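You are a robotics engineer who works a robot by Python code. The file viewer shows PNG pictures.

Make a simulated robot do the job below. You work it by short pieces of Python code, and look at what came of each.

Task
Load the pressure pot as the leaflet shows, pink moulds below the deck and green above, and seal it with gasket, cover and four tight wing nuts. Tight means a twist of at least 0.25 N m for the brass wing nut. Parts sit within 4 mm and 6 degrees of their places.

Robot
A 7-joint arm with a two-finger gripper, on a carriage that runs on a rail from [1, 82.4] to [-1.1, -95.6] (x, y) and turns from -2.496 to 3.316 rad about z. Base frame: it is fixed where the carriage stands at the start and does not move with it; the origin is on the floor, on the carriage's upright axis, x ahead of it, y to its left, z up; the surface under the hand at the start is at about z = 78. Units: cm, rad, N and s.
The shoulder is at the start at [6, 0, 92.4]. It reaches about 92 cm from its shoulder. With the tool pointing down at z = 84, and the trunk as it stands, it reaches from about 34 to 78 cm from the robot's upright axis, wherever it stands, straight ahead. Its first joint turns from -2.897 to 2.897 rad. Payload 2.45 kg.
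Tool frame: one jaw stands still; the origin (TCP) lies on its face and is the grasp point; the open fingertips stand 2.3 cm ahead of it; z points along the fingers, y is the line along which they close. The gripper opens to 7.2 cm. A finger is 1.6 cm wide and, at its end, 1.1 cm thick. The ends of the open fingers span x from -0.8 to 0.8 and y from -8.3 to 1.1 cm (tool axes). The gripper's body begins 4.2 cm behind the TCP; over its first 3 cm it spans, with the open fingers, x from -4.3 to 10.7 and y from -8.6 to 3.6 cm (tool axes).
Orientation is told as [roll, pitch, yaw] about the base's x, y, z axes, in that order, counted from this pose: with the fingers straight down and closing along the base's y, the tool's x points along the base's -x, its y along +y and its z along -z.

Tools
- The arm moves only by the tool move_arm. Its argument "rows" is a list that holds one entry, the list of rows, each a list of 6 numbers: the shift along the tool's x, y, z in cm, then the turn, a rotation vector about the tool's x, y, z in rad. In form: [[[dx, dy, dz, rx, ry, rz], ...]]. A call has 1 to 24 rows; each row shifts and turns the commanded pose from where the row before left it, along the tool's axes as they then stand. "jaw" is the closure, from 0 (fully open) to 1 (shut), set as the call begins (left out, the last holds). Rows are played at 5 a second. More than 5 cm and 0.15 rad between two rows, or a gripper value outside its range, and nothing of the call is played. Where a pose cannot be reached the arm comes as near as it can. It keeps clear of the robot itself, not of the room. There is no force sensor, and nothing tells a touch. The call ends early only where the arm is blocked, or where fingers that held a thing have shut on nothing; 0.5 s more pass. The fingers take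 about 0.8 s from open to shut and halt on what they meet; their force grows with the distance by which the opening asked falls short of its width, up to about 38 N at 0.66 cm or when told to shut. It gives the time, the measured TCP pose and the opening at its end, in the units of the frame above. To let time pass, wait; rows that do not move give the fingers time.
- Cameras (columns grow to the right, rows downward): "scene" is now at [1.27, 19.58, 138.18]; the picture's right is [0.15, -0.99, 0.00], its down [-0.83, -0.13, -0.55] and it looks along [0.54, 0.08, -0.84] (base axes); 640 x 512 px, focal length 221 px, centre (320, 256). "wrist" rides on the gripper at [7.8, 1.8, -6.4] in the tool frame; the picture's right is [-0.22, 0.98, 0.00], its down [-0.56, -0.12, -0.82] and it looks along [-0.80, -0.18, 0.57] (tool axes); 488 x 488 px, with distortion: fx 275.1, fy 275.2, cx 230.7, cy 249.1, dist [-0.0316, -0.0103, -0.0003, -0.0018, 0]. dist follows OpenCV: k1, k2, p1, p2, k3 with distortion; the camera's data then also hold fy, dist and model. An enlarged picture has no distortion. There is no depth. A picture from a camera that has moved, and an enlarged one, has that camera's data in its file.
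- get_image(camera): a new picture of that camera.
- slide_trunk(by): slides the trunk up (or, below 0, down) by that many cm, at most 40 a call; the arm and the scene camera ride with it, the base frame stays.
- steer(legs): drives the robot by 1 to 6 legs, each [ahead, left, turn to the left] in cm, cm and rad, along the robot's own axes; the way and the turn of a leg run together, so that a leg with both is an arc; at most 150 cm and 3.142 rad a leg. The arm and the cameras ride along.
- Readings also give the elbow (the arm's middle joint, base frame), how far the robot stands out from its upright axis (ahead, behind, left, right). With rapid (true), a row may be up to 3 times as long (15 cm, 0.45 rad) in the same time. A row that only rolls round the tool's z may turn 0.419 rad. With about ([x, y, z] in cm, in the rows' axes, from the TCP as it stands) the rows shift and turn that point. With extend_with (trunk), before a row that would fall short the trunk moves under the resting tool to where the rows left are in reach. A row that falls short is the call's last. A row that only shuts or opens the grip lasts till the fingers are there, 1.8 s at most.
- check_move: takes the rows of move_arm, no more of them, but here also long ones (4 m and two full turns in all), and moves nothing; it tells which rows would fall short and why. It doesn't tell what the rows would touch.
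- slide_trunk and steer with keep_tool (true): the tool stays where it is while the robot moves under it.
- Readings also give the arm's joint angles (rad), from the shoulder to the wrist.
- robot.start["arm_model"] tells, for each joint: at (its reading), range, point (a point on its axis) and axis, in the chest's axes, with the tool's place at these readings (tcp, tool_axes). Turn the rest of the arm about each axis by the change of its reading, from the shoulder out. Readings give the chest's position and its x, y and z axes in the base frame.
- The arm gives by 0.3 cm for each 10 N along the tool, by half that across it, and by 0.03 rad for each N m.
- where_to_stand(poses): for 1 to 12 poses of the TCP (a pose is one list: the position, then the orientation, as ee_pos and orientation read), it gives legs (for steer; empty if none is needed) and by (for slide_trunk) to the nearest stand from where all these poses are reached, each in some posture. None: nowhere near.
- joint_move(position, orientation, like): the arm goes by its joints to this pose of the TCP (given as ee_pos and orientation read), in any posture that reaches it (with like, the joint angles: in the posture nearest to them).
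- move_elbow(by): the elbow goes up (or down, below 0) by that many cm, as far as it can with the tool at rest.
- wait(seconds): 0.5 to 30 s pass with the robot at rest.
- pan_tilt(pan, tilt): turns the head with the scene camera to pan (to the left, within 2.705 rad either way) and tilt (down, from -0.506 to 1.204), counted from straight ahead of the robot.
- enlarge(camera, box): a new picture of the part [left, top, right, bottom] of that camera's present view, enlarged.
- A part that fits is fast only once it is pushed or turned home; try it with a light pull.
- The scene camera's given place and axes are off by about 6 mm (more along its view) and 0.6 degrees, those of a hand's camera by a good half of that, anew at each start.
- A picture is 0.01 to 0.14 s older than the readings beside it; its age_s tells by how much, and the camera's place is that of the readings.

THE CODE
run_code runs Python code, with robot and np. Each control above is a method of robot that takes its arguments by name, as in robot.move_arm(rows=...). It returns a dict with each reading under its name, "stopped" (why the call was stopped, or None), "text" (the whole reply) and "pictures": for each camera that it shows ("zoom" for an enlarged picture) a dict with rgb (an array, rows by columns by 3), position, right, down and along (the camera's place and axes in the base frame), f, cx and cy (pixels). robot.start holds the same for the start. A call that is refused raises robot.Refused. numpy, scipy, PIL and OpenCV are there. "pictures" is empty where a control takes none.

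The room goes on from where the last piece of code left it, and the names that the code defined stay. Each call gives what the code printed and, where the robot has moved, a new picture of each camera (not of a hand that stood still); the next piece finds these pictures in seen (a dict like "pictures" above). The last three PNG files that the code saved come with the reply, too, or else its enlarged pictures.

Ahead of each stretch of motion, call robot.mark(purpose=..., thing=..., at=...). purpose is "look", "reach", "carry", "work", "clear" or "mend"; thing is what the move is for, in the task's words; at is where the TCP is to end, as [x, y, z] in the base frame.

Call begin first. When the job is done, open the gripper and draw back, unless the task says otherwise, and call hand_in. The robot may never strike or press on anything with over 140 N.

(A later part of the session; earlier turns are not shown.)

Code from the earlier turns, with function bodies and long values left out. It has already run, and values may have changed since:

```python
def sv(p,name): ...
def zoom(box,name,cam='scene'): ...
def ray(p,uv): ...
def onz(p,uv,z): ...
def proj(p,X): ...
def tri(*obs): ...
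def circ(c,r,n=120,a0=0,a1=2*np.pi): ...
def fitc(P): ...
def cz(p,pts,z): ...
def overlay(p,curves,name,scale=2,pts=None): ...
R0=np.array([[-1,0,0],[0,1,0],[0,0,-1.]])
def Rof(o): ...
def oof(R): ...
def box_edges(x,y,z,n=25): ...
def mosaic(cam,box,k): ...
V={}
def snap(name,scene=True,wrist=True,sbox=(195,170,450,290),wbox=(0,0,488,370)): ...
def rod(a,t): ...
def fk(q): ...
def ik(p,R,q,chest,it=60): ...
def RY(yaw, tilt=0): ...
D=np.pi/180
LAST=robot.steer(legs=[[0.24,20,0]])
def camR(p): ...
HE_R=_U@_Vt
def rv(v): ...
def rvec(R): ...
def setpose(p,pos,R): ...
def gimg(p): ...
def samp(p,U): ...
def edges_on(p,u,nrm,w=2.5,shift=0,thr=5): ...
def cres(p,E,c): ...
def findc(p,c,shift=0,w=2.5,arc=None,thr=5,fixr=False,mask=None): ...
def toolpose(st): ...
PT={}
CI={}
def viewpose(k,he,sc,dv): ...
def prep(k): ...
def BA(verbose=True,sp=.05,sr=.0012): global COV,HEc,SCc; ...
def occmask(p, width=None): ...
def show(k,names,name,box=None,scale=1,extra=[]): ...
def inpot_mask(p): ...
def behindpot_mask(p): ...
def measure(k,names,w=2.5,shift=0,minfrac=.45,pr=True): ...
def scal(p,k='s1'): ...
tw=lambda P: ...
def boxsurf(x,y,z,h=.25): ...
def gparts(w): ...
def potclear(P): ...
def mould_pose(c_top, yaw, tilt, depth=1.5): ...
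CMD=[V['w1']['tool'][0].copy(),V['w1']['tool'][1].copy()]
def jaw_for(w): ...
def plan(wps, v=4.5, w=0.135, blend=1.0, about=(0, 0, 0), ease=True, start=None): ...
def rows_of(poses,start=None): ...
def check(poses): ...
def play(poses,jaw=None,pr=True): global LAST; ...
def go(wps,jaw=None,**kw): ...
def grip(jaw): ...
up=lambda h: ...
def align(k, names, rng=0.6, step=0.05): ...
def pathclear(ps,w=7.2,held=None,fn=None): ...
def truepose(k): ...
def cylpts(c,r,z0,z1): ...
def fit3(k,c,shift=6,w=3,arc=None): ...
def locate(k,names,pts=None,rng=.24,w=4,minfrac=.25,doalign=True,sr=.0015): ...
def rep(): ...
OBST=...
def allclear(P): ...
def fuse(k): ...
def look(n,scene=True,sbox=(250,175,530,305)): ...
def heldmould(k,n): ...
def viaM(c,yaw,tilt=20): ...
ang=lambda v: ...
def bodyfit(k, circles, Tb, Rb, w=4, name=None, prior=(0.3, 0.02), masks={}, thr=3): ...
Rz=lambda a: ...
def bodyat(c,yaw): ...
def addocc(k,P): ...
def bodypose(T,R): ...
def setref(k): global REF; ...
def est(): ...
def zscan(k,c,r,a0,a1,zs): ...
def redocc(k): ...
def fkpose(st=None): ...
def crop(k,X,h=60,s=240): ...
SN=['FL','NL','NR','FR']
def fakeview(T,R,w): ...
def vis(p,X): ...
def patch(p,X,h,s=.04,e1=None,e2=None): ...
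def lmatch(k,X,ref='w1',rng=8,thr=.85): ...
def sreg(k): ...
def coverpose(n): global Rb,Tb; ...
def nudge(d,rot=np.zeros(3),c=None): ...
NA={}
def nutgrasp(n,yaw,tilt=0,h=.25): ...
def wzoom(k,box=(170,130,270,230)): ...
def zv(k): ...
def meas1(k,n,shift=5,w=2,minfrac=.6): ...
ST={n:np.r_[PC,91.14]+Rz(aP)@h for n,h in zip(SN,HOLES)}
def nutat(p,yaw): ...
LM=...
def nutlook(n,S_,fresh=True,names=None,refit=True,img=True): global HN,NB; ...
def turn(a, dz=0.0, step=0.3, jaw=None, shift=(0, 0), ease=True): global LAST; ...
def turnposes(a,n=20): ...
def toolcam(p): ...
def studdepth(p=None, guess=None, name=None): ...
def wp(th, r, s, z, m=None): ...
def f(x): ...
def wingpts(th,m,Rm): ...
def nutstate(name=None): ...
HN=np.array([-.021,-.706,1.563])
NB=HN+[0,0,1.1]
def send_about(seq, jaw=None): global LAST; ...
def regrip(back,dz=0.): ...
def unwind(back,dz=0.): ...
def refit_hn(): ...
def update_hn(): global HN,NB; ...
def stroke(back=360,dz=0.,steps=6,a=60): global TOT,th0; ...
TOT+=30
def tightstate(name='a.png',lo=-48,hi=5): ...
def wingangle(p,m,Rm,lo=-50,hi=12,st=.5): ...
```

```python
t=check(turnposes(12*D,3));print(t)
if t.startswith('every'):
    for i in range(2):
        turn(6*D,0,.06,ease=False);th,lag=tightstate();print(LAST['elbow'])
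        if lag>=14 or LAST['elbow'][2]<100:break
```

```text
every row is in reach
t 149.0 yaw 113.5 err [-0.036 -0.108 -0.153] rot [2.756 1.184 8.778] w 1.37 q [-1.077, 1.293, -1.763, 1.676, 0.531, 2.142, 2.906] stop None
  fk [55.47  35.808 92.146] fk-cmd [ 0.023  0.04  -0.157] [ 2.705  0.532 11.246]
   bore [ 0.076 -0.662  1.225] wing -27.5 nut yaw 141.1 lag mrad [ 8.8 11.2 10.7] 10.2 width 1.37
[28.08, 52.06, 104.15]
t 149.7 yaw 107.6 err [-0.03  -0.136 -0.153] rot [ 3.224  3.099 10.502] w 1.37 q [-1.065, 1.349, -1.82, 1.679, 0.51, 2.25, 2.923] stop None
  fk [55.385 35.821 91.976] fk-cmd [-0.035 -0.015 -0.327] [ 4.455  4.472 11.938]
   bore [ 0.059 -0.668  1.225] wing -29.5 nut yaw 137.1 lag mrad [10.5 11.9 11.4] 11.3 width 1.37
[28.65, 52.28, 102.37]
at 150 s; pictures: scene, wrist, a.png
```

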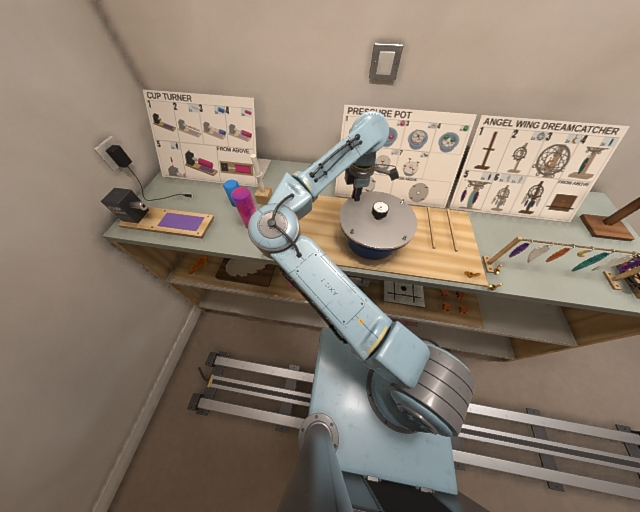

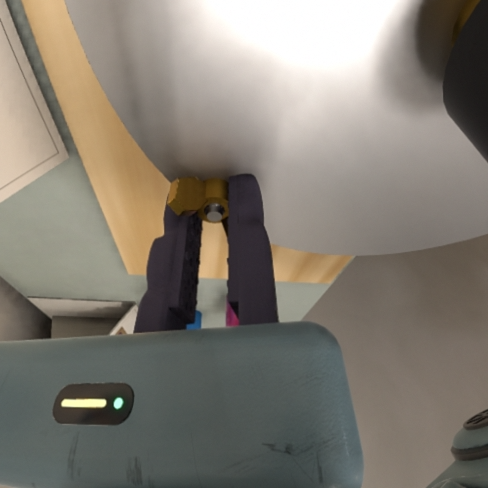

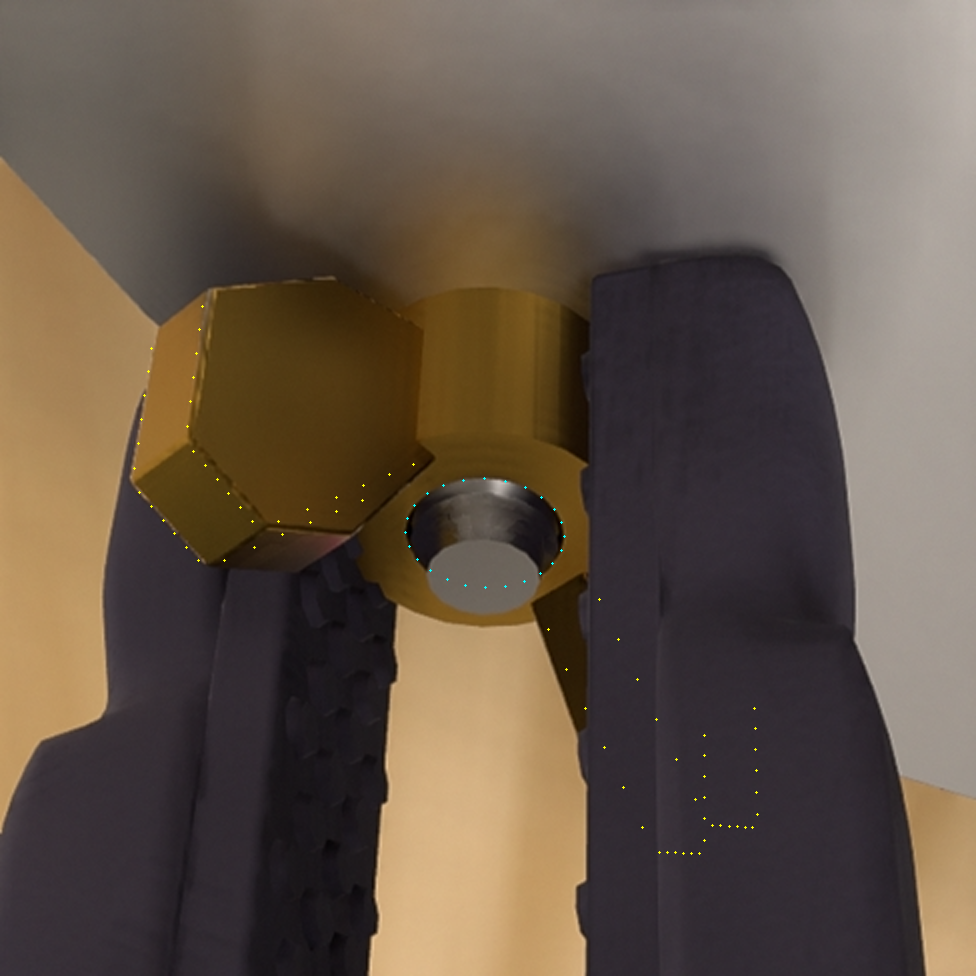

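```python
t=check(turnposes(9*D,3));print(t)
if t.startswith('every'):
    turn(9*D,0,.06,ease=False);th,lag=tightstate();print(LAST['elbow'])
    big1=mosaic('wrist',(0,0,488,370),3)
    robot.mark(purpose='clear',thing='wing nut',at=[56,36,97]);grip(jaw_for(3.1));rep();th,lag=tightstate('b.png')
```

```text
every row is in reach
t 150.6 yaw 98.7 err [ 0.086 -0.222 -0.143] rot [ 1.833  1.28  12.578] w 1.4 q [-1.049, 1.408, -1.89, 1.677, 0.471, 2.381, 2.976] stop None
  fk [55.387 35.919 92.137] fk-cmd [-0.008 -0.023 -0.165] [ 2.659  1.828 12.749]
   bore [ 0.053 -0.678  1.225] wing -31.5 nut yaw 130.2 lag mrad [12.6 12.7  9.1] 11.5 width 1.4
[29.36, 52.86, 100.08]
t 151.2 T [55.44 35.69 92.16] err [ 0.046 -0.252 -0.143] rot [ 2.694  2.396 -1.42 ] w 3.08 q [-1.047, 1.41, -1.892, 1.679, 0.468, 2.384, 2.983] chest [0.1, 19.9, 92.41] cmd-fk [ 0.163 20.064 92.534] stop None
  fk [55.361 35.768 92.118] fk-cmd [-0.033 -0.174 -0.184] [ 1.016  2.866 -0.829]
   bore [-0.058 -0.733  1.225] wing -32.0 nut yaw 130.0 lag mrad [-1.4 -0.8  1.3] -0.3 width 3.08
at 151 s; pictures: scene, wrist, a.png, b.png
```

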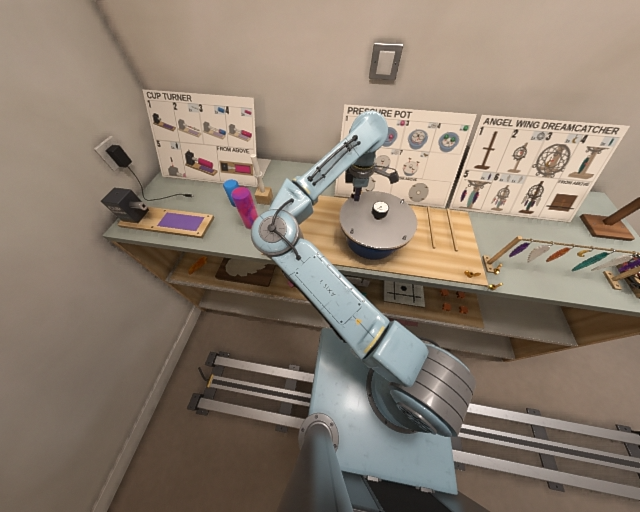

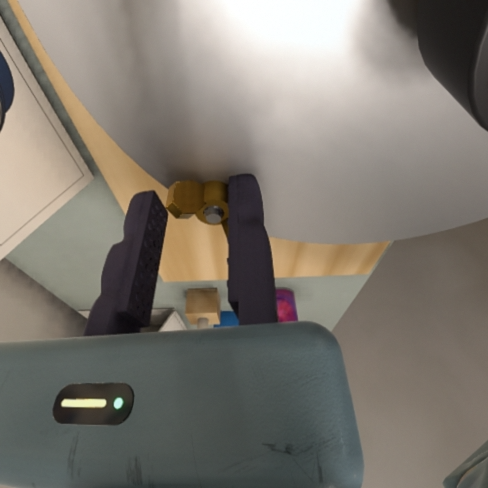

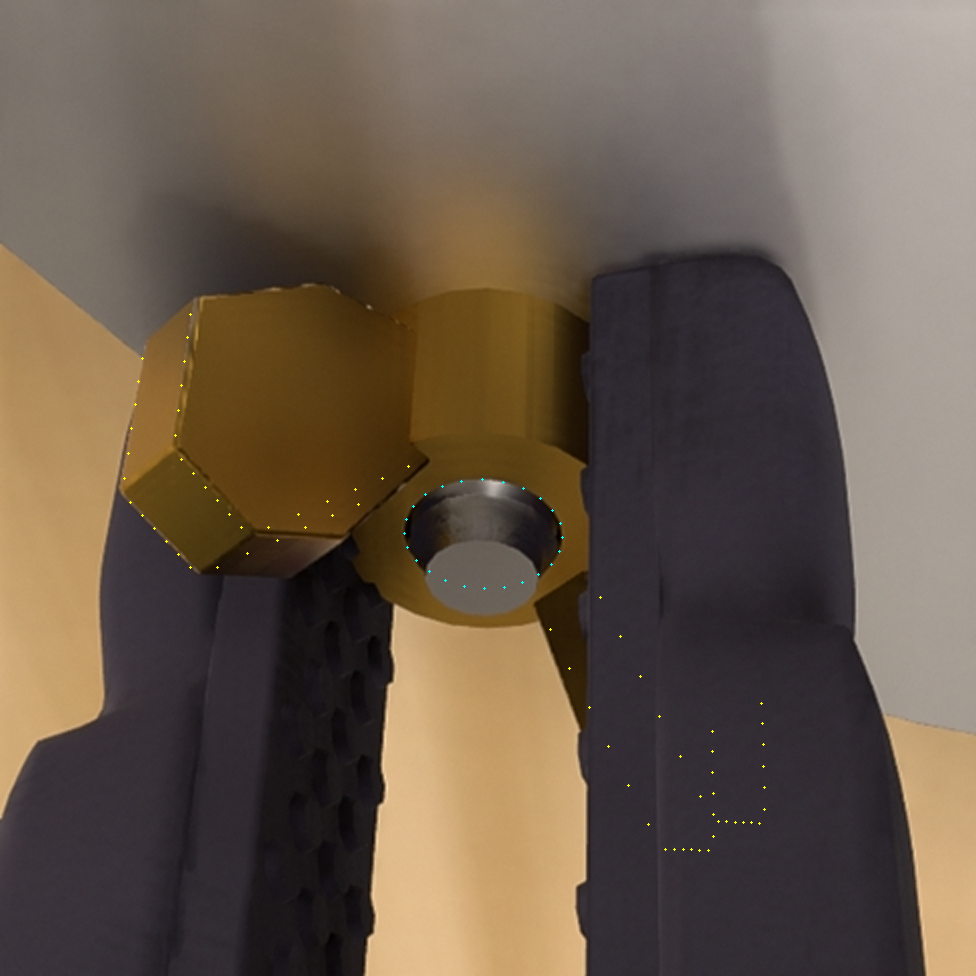

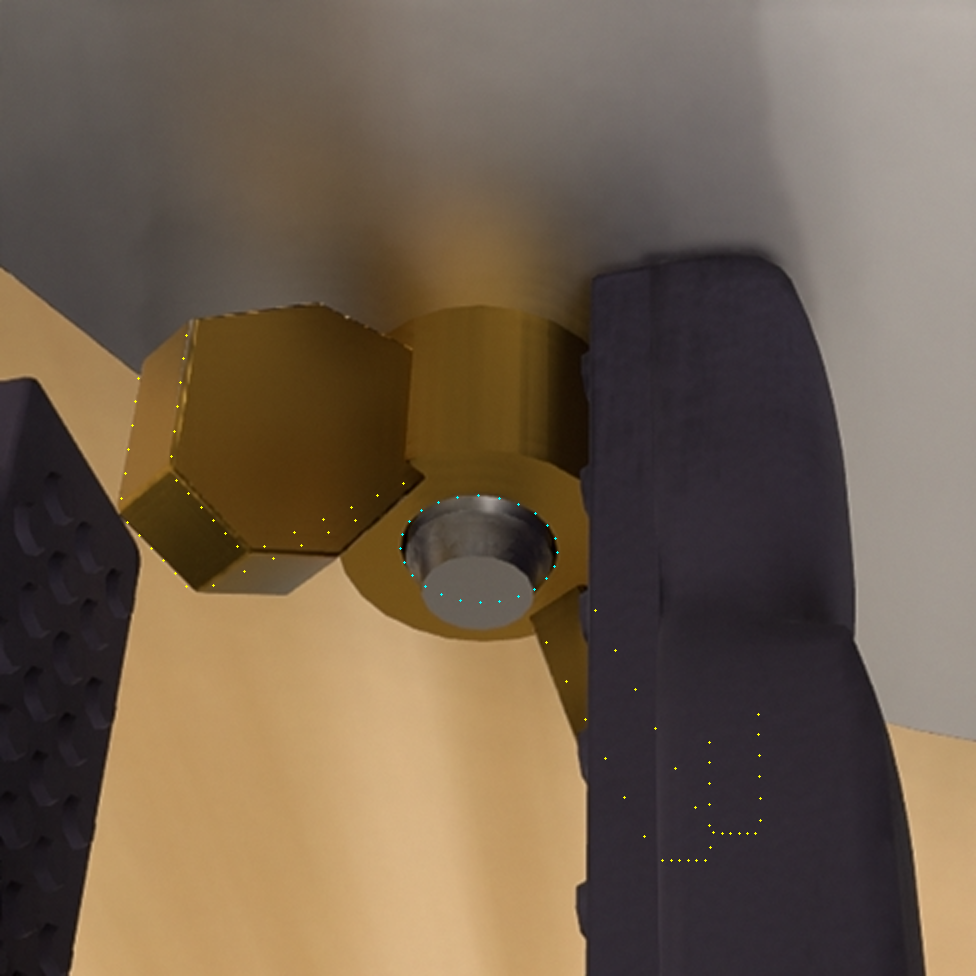

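```python
CMD[0]=CMD[0]+[-.02,-.08,-.2]
OBST['nFL']=(ST['FL'][0],ST['FL'][1],2.2,92.1)
T,R=CMD;A=T+R[:,1]*.7+up(3.6);w=np.cumsum([.5]+[1]*7+[.6]);w=w/w[-1]*187*D
ps=[(T+R[:,1]*.6+up(.5),R),(A,R)]+[(A+up(.15*(i+1)),R@Rz(-u)) for i,u in enumerate(w)]
Tg,Rg=nutgrasp('na',NA['na'],h=.2)
ps2=plan([(np.array([56.5,27,98.]),RY(-35*D)),(np.r_[Tg[:2]+[1,5],96],RY(62*D)),(Tg+Rg[:,1]*.6+up(6),Rg),(Tg+Rg[:,1]*.6+up(3),Rg,1.8)],blend=1.4,w=.145,start=ps[-1])
save=list(CMD);CMD[:]=ps[1];pc=pathclear(ps[2:]+ps2,3.1,fn=allclear);CMD[:]=save;print(len(ps),len(ps2),pc,oof(ps[-1][1])/D)
if min(pc.values())>.6:
    play(ps);robot.mark(purpose='reach',thing='wing nut',at=Tg.round(1).tolist())
    play(ps2);rep();look(42)
    print(fit3('w42',CI['nab'],8,2));show('w42',['nab','ncb'],'a.png');show('s42',['cv','dl'],'b.png',(500,40,1680,780),1.2)
```

```text
11 23 {'fing': 1.35, 'body': 3.94, 'cam': 7.16, 'conn': 7.41, 'wrist': 5.08} [  0.   0. -75.]
t 154.0 T [54.71 35.74 96.86] err [ 0.029 -0.025 -0.193] rot [ 0.522 -1.931  4.997] w 3.08 q [-1.014, 0.684, -1.114, 1.635, 0.225, 1.463, 0.646] chest [0.11, 19.92, 92.45] cmd-fk [ 0.101 19.916 92.547] stop None
t 159.0 T [38.03 -1.11 84.51] err [ 0.214 -0.191  0.027] rot [-0.929  1.067  0.723] w 3.08 q [0.178, 0.412, -0.485, 2.239, 0.183, 0.651, -2.602] chest [0.11, 19.9, 92.41] cmd-fk [ 0.033 20.003 92.305] stop None
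  fk [37.913 -1.031 84.528] fk-cmd [ 0.097 -0.113  0.045] [-3.213  2.773  2.672]
(array([39.258, -1.048, 79.983,  0.43 ]), np.float64(1.0), np.float64(1.0))
at 159 s; pictures: scene, wrist, a.png, b.png
```

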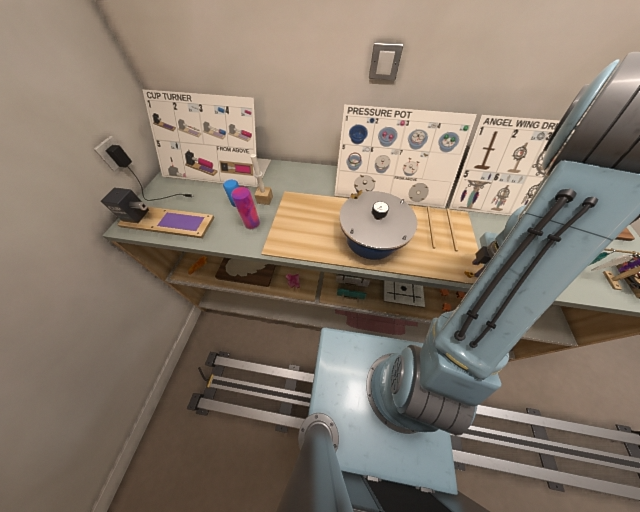

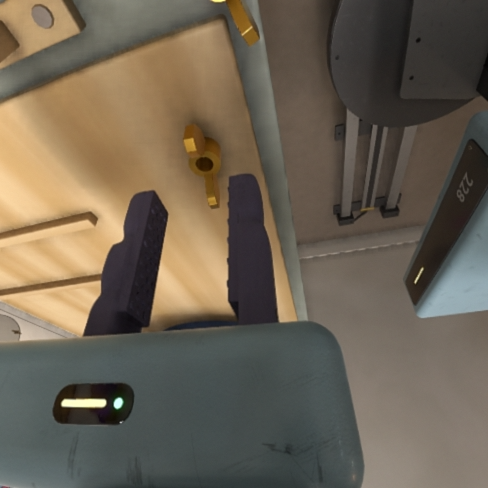

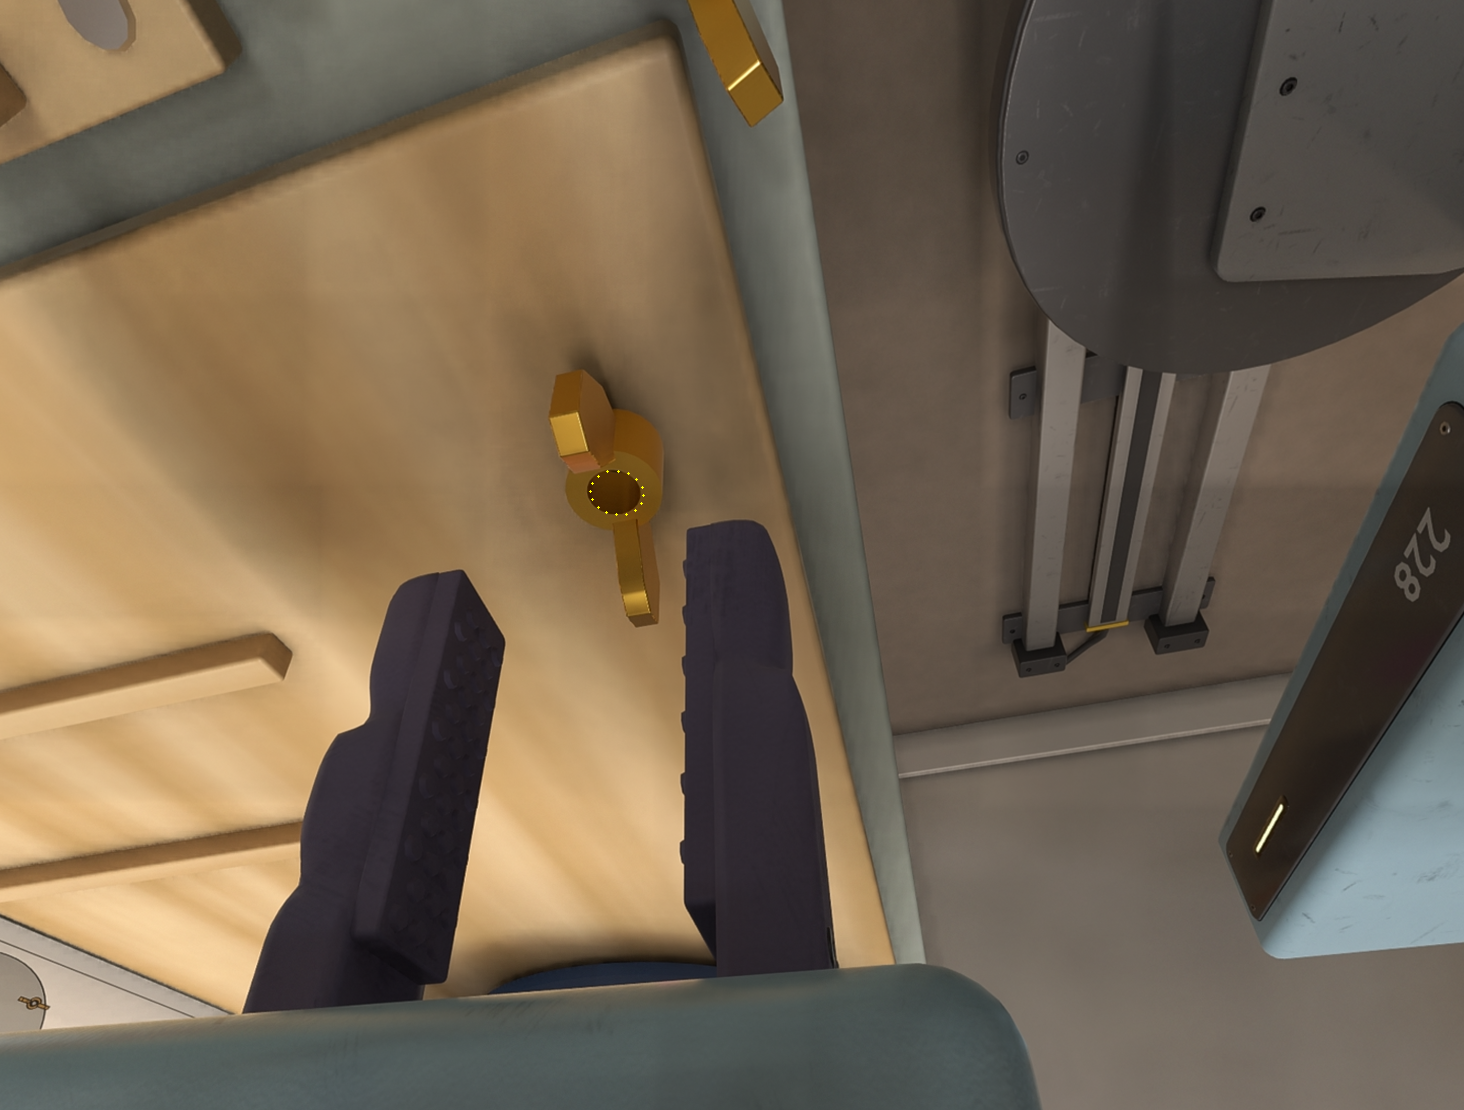

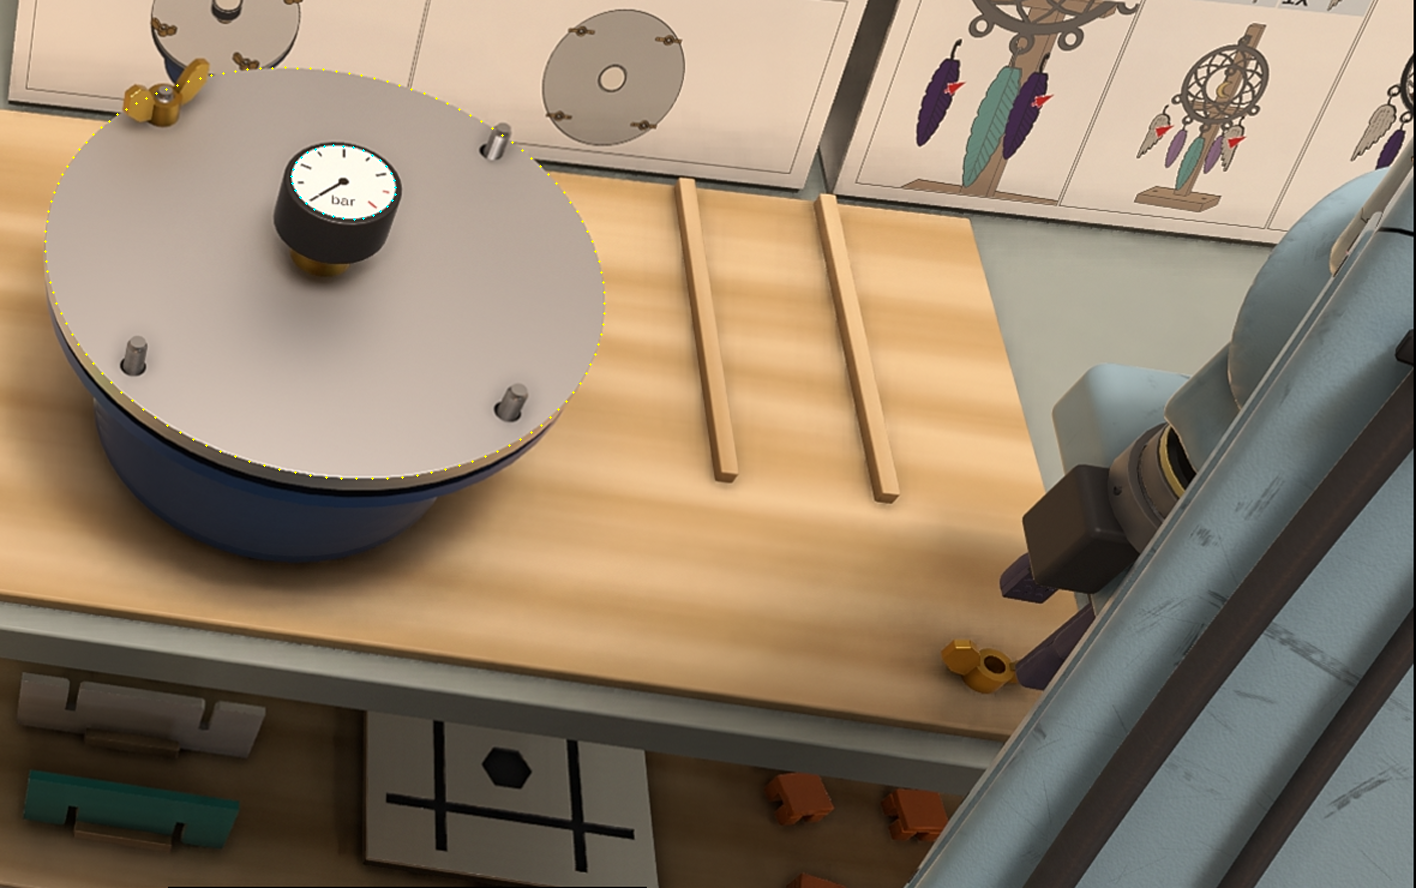

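```python
def picknut(n,Tg,Rg,lk,side=.55):
    global HN,NB
    go([(Tg+Rg[:,1]*side+up(1),Rg,1.3),(Tg,Rg,.6)]);rep();grip(1.0);rep()
    look(lk,scene=False);k='w%s'%lk;wzoom(k,(155,125,275,245));T,R=V[k]['tool'];HN=R.T@(PT[n]-T);HN[1]=-.706;print('by pose',HN);update_hn()
    m=T+R@HN;overlay(zv(k),[circ(m,.431,30),circ(m-up(1.1),.785,40)],'b.png',1);nutstate()
CMD[0]=CMD[0]+[.07,-.08,.03]
picknut('na',Tg,Rg,43)
held=boxsurf((-2.2,2.2),(-.8,.8),(-2.3,0))+NB
S_='NR'
ps=plan([nutat([39.2,-.5,86],86),nutat([40,7,93.6],88),nutat(np.r_[ST[S_][:2]+[0,-1],93.6],90),(*nutat(ST[S_]+up(1.8),90),1.5),(*nutat(ST[S_]+up(.9),90),.5)],blend=1.4,w=.145,about=NB)
pc=pathclear(ps,1.5,held,allclear);print(len(ps),pc,check(ps))
robot.mark(purpose='carry',thing='wing nut',at=nutat(ST[S_]-up(.9),90)[0].round(1).tolist())
if min(pc.values())>.6 and 1.3<LAST['width']<1.55:
    play(ps);rep();off=nutlook(44,S_);show('w44',LM,'c.png')
```

```text
t 160.3 T [38.3  -1.05 81.48] err [-0.114 -0.09  -0.003] rot [-0.929  1.067  0.723] w 3.08 q [0.23, 0.48, -0.419, 2.255, 0.272, 0.553, -2.623] chest [0.11, 19.9, 92.41] cmd-fk [ 0.316 19.873 92.409] stop None
  fk [38.228 -0.943 81.425] fk-cmd [-0.186  0.017 -0.059] [-2.73   2.4    0.303]
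t 161.0 T [38.32 -1.04 81.49] err [-0.094 -0.08   0.007] rot [-0.929  1.067  0.723] w 1.44 q [0.23, 0.48, -0.419, 2.255, 0.272, 0.553, -2.623] chest [0.12, 19.9, 92.41] cmd-fk [ 0.316 19.873 92.409] stop None
  fk [38.228 -0.943 81.425] fk-cmd [-0.186  0.017 -0.059] [-2.73   2.4    0.303]
by pose [-0.001 -0.706  1.452]
HN [ 0.022 -0.695  1.439] 1.0027 0.9941 0.85
bore [ 0.022 -0.695  1.439] 0.85 stud above hub 0.49 0.0
   wing 0.0
12 {'fing': 1.28, 'body': 3.98, 'cam': 6.52, 'conn': 6.59, 'wrist': 4.12, 'held': 1.01} every row is in reach
t 164.6 T [40.89 21.79 94.48] err [ 0.117  0.017 -0.069] rot [-3.002  1.997  2.201] w 1.44 q [-0.356, 0.126, -0.319, 2.215, -0.199, 0.944, -1.822] chest [0.12, 19.9, 92.41] cmd-fk [ 0.155 19.801 92.538] stop None
  fk [40.748 21.862 94.361] fk-cmd [-0.025  0.089 -0.188] [-2.263  2.323  2.229]
w44 align [ 0.04 -0.06 -0.04] 7.24
w44 cv:0.82 dl:1.00 hNR:0.75
w44 dv [ 0.029 -0.069 -0.045] [ 0.391 -1.61   0.753] cost 12.5 true [40.806 21.782 94.333] true-cmd [ 0.032  0.009 -0.216] [-2.659  0.109  3.321]
sreg 5 [-0.002  0.003 -0.003]
bore in tool [ 0.018 -0.696  1.439] 0.432 0.79 was [ 0.022 -0.695  1.439]
nut bottom - stud top [0.032 0.005 0.684] tilt [-0.006 -0.152]
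at 165 s; pictures: scene, wrist, b.png, a.png, c.png
```

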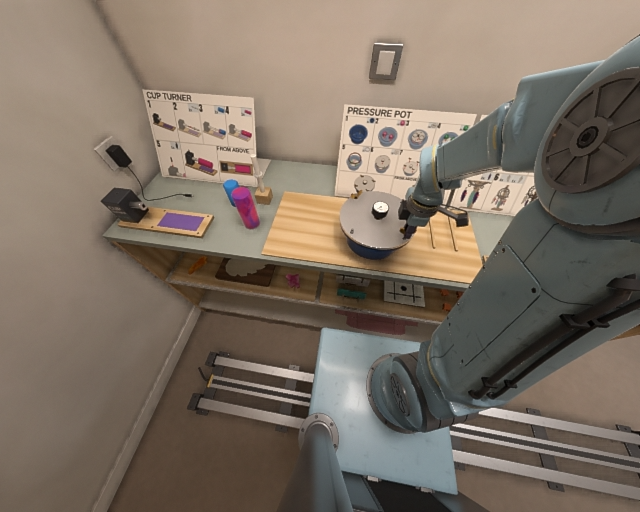

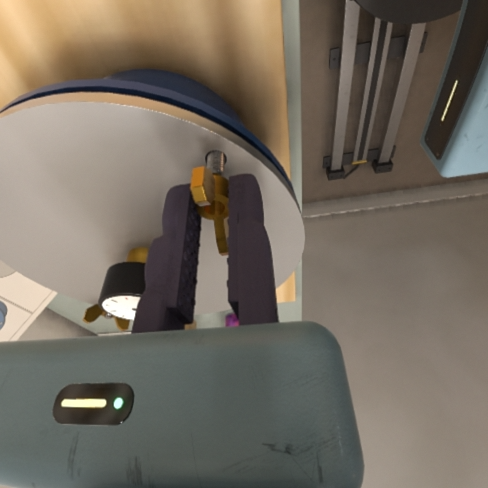

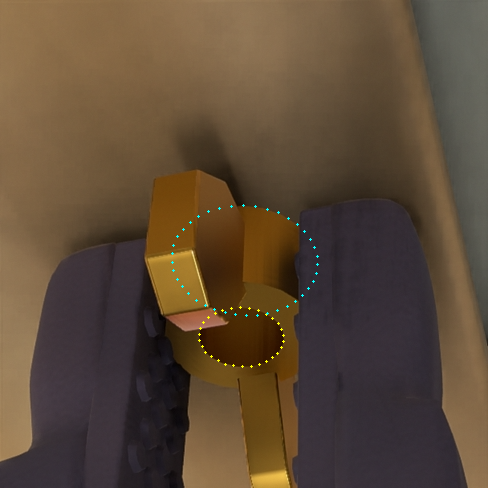

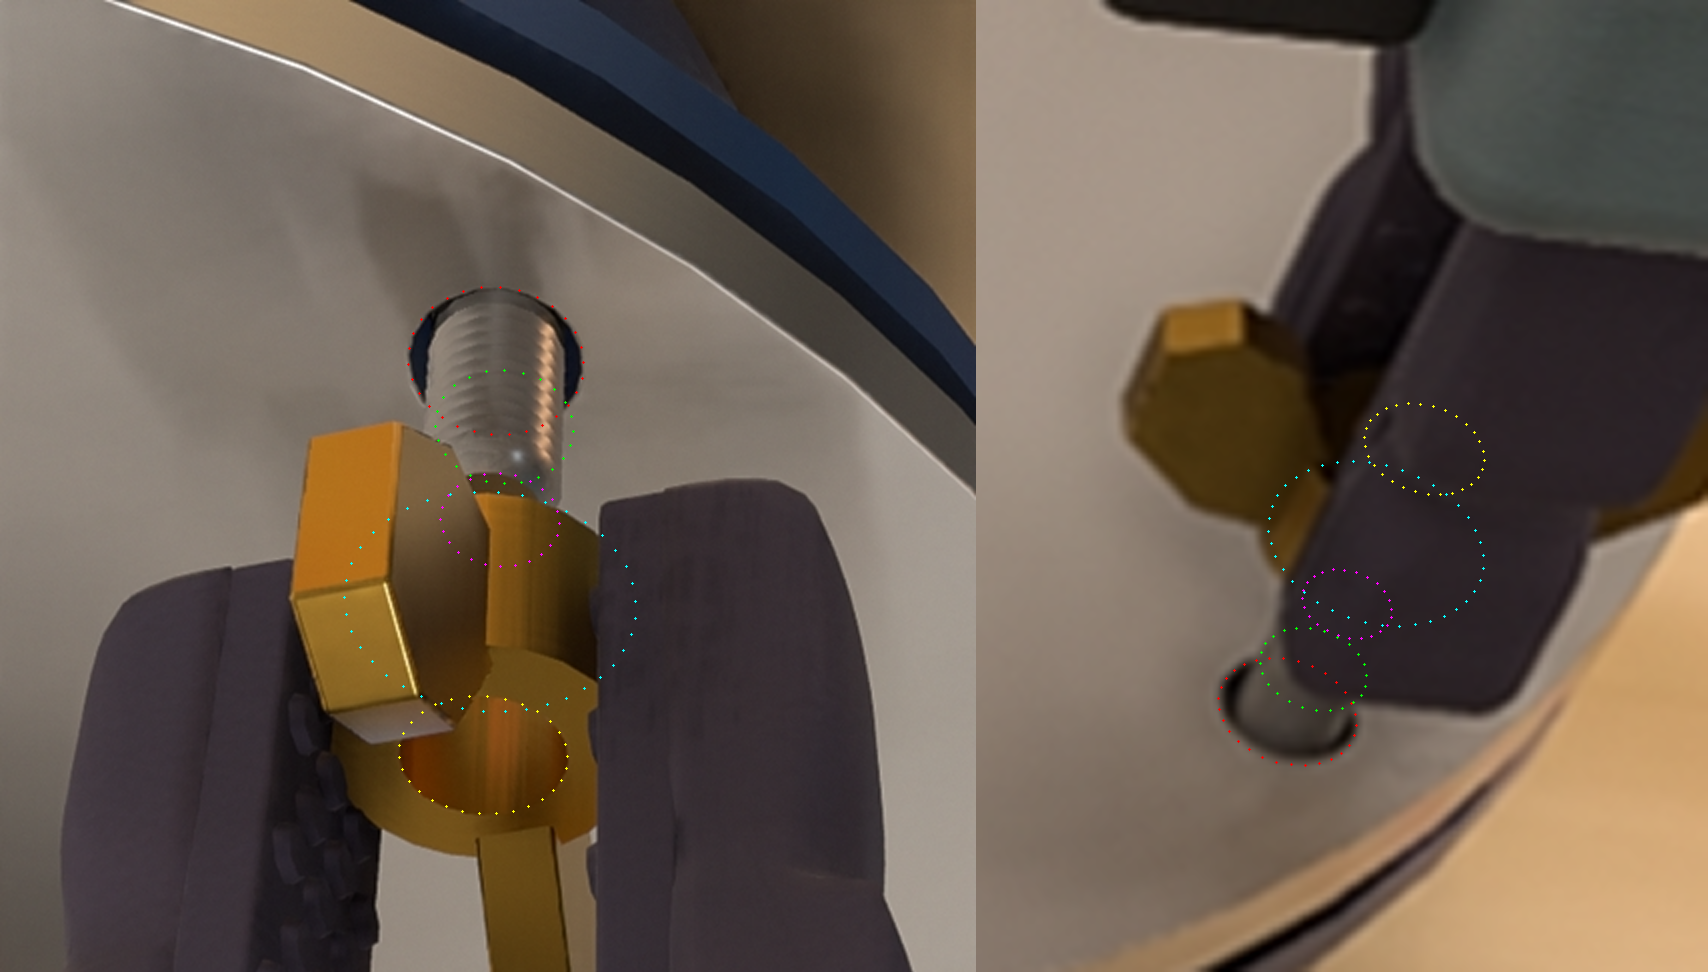

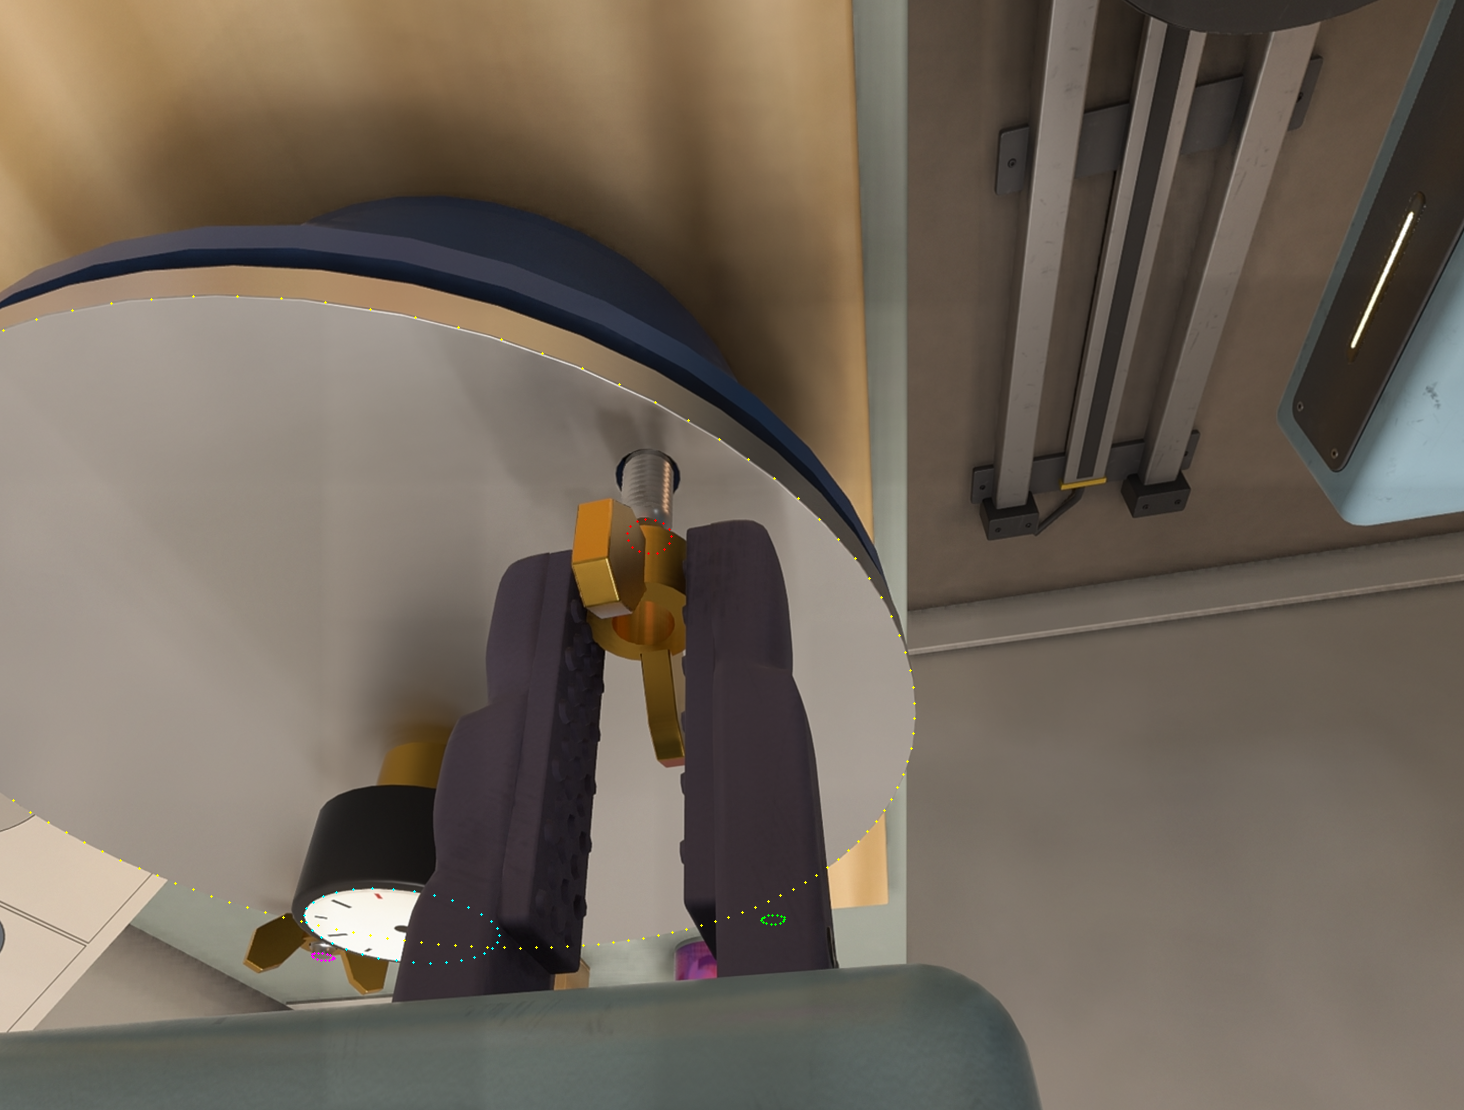

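```python
ST['NR'][0]+=.04
def seat(off,S_,lk,corr=(0,0)):
    z0=fkpose()[0][2];A=CMD[0]+np.r_[corr,0]
    go([(A+up(-off[2]+.3),CMD[1],.3),(A+up(-off[2]-.45),CMD[1],.25)]);T,R=rep();d=z0-T[2]-off[2];print('entered',d)
    if d>.28:
        go([(A+up(-off[2]-1.08),CMD[1],.3)]);rep()
    return nutlook(lk,S_)
off=seat(off,'NR',45,(.01,0));nutstate('b.png')
```

```text
t 166.2 T [40.85 21.71 93.26] err [ 0.067 -0.063 -0.155] rot [-5.    -0.006  2.204] w 1.44 q [-0.422, 0.15, -0.394, 2.234, -0.162, 0.897, -1.834] chest [0.11, 19.89, 92.41] cmd-fk [ 0.128 19.819 92.565] stop None
  fk [40.785 21.844 93.2  ] fk-cmd [ 0.002  0.071 -0.215] [-5.441 -0.02   2.621]
entered 0.4767334718409444
t 167.1 T [40.8  21.63 92.81] err [ 0.017 -0.143  0.025] rot [-5.    -0.006  2.204] w 1.44 q [-0.419, 0.157, -0.393, 2.241, -0.154, 0.881, -1.833] chest [0.1, 19.87, 92.43] cmd-fk [ 0.146 19.869 92.34 ] stop None
  fk [40.767 21.794 92.795] fk-cmd [-0.016  0.021  0.01 ] [-6.38  -0.096  1.506]
w45 align [ 0.06 -0.06  0.02] 5.65
w45 cv:0.76 dl:1.00
w45 dv [ 0.049 -0.034 -0.011] [ 0.088 -2.508 -0.208] cost 4.4 true [40.791 21.734 92.773] true-cmd [ 0.008 -0.039 -0.012] [-6.254 -2.685  1.729]
sreg 5 [ 0.    -0.04   0.011]
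bore in tool [ 0.053 -0.695  1.439] 0.428 0.84 was [ 0.022 -0.695  1.439]
nut bottom - stud top [-0.015 -0.053 -0.874] tilt [ 0.154 -0.358]
bore [ 0.052 -0.694  1.439] 0.86 stud above hub -0.22 8.4
   wing -1.0
at 167 s; pictures: scene, wrist, a.png, b.png
```

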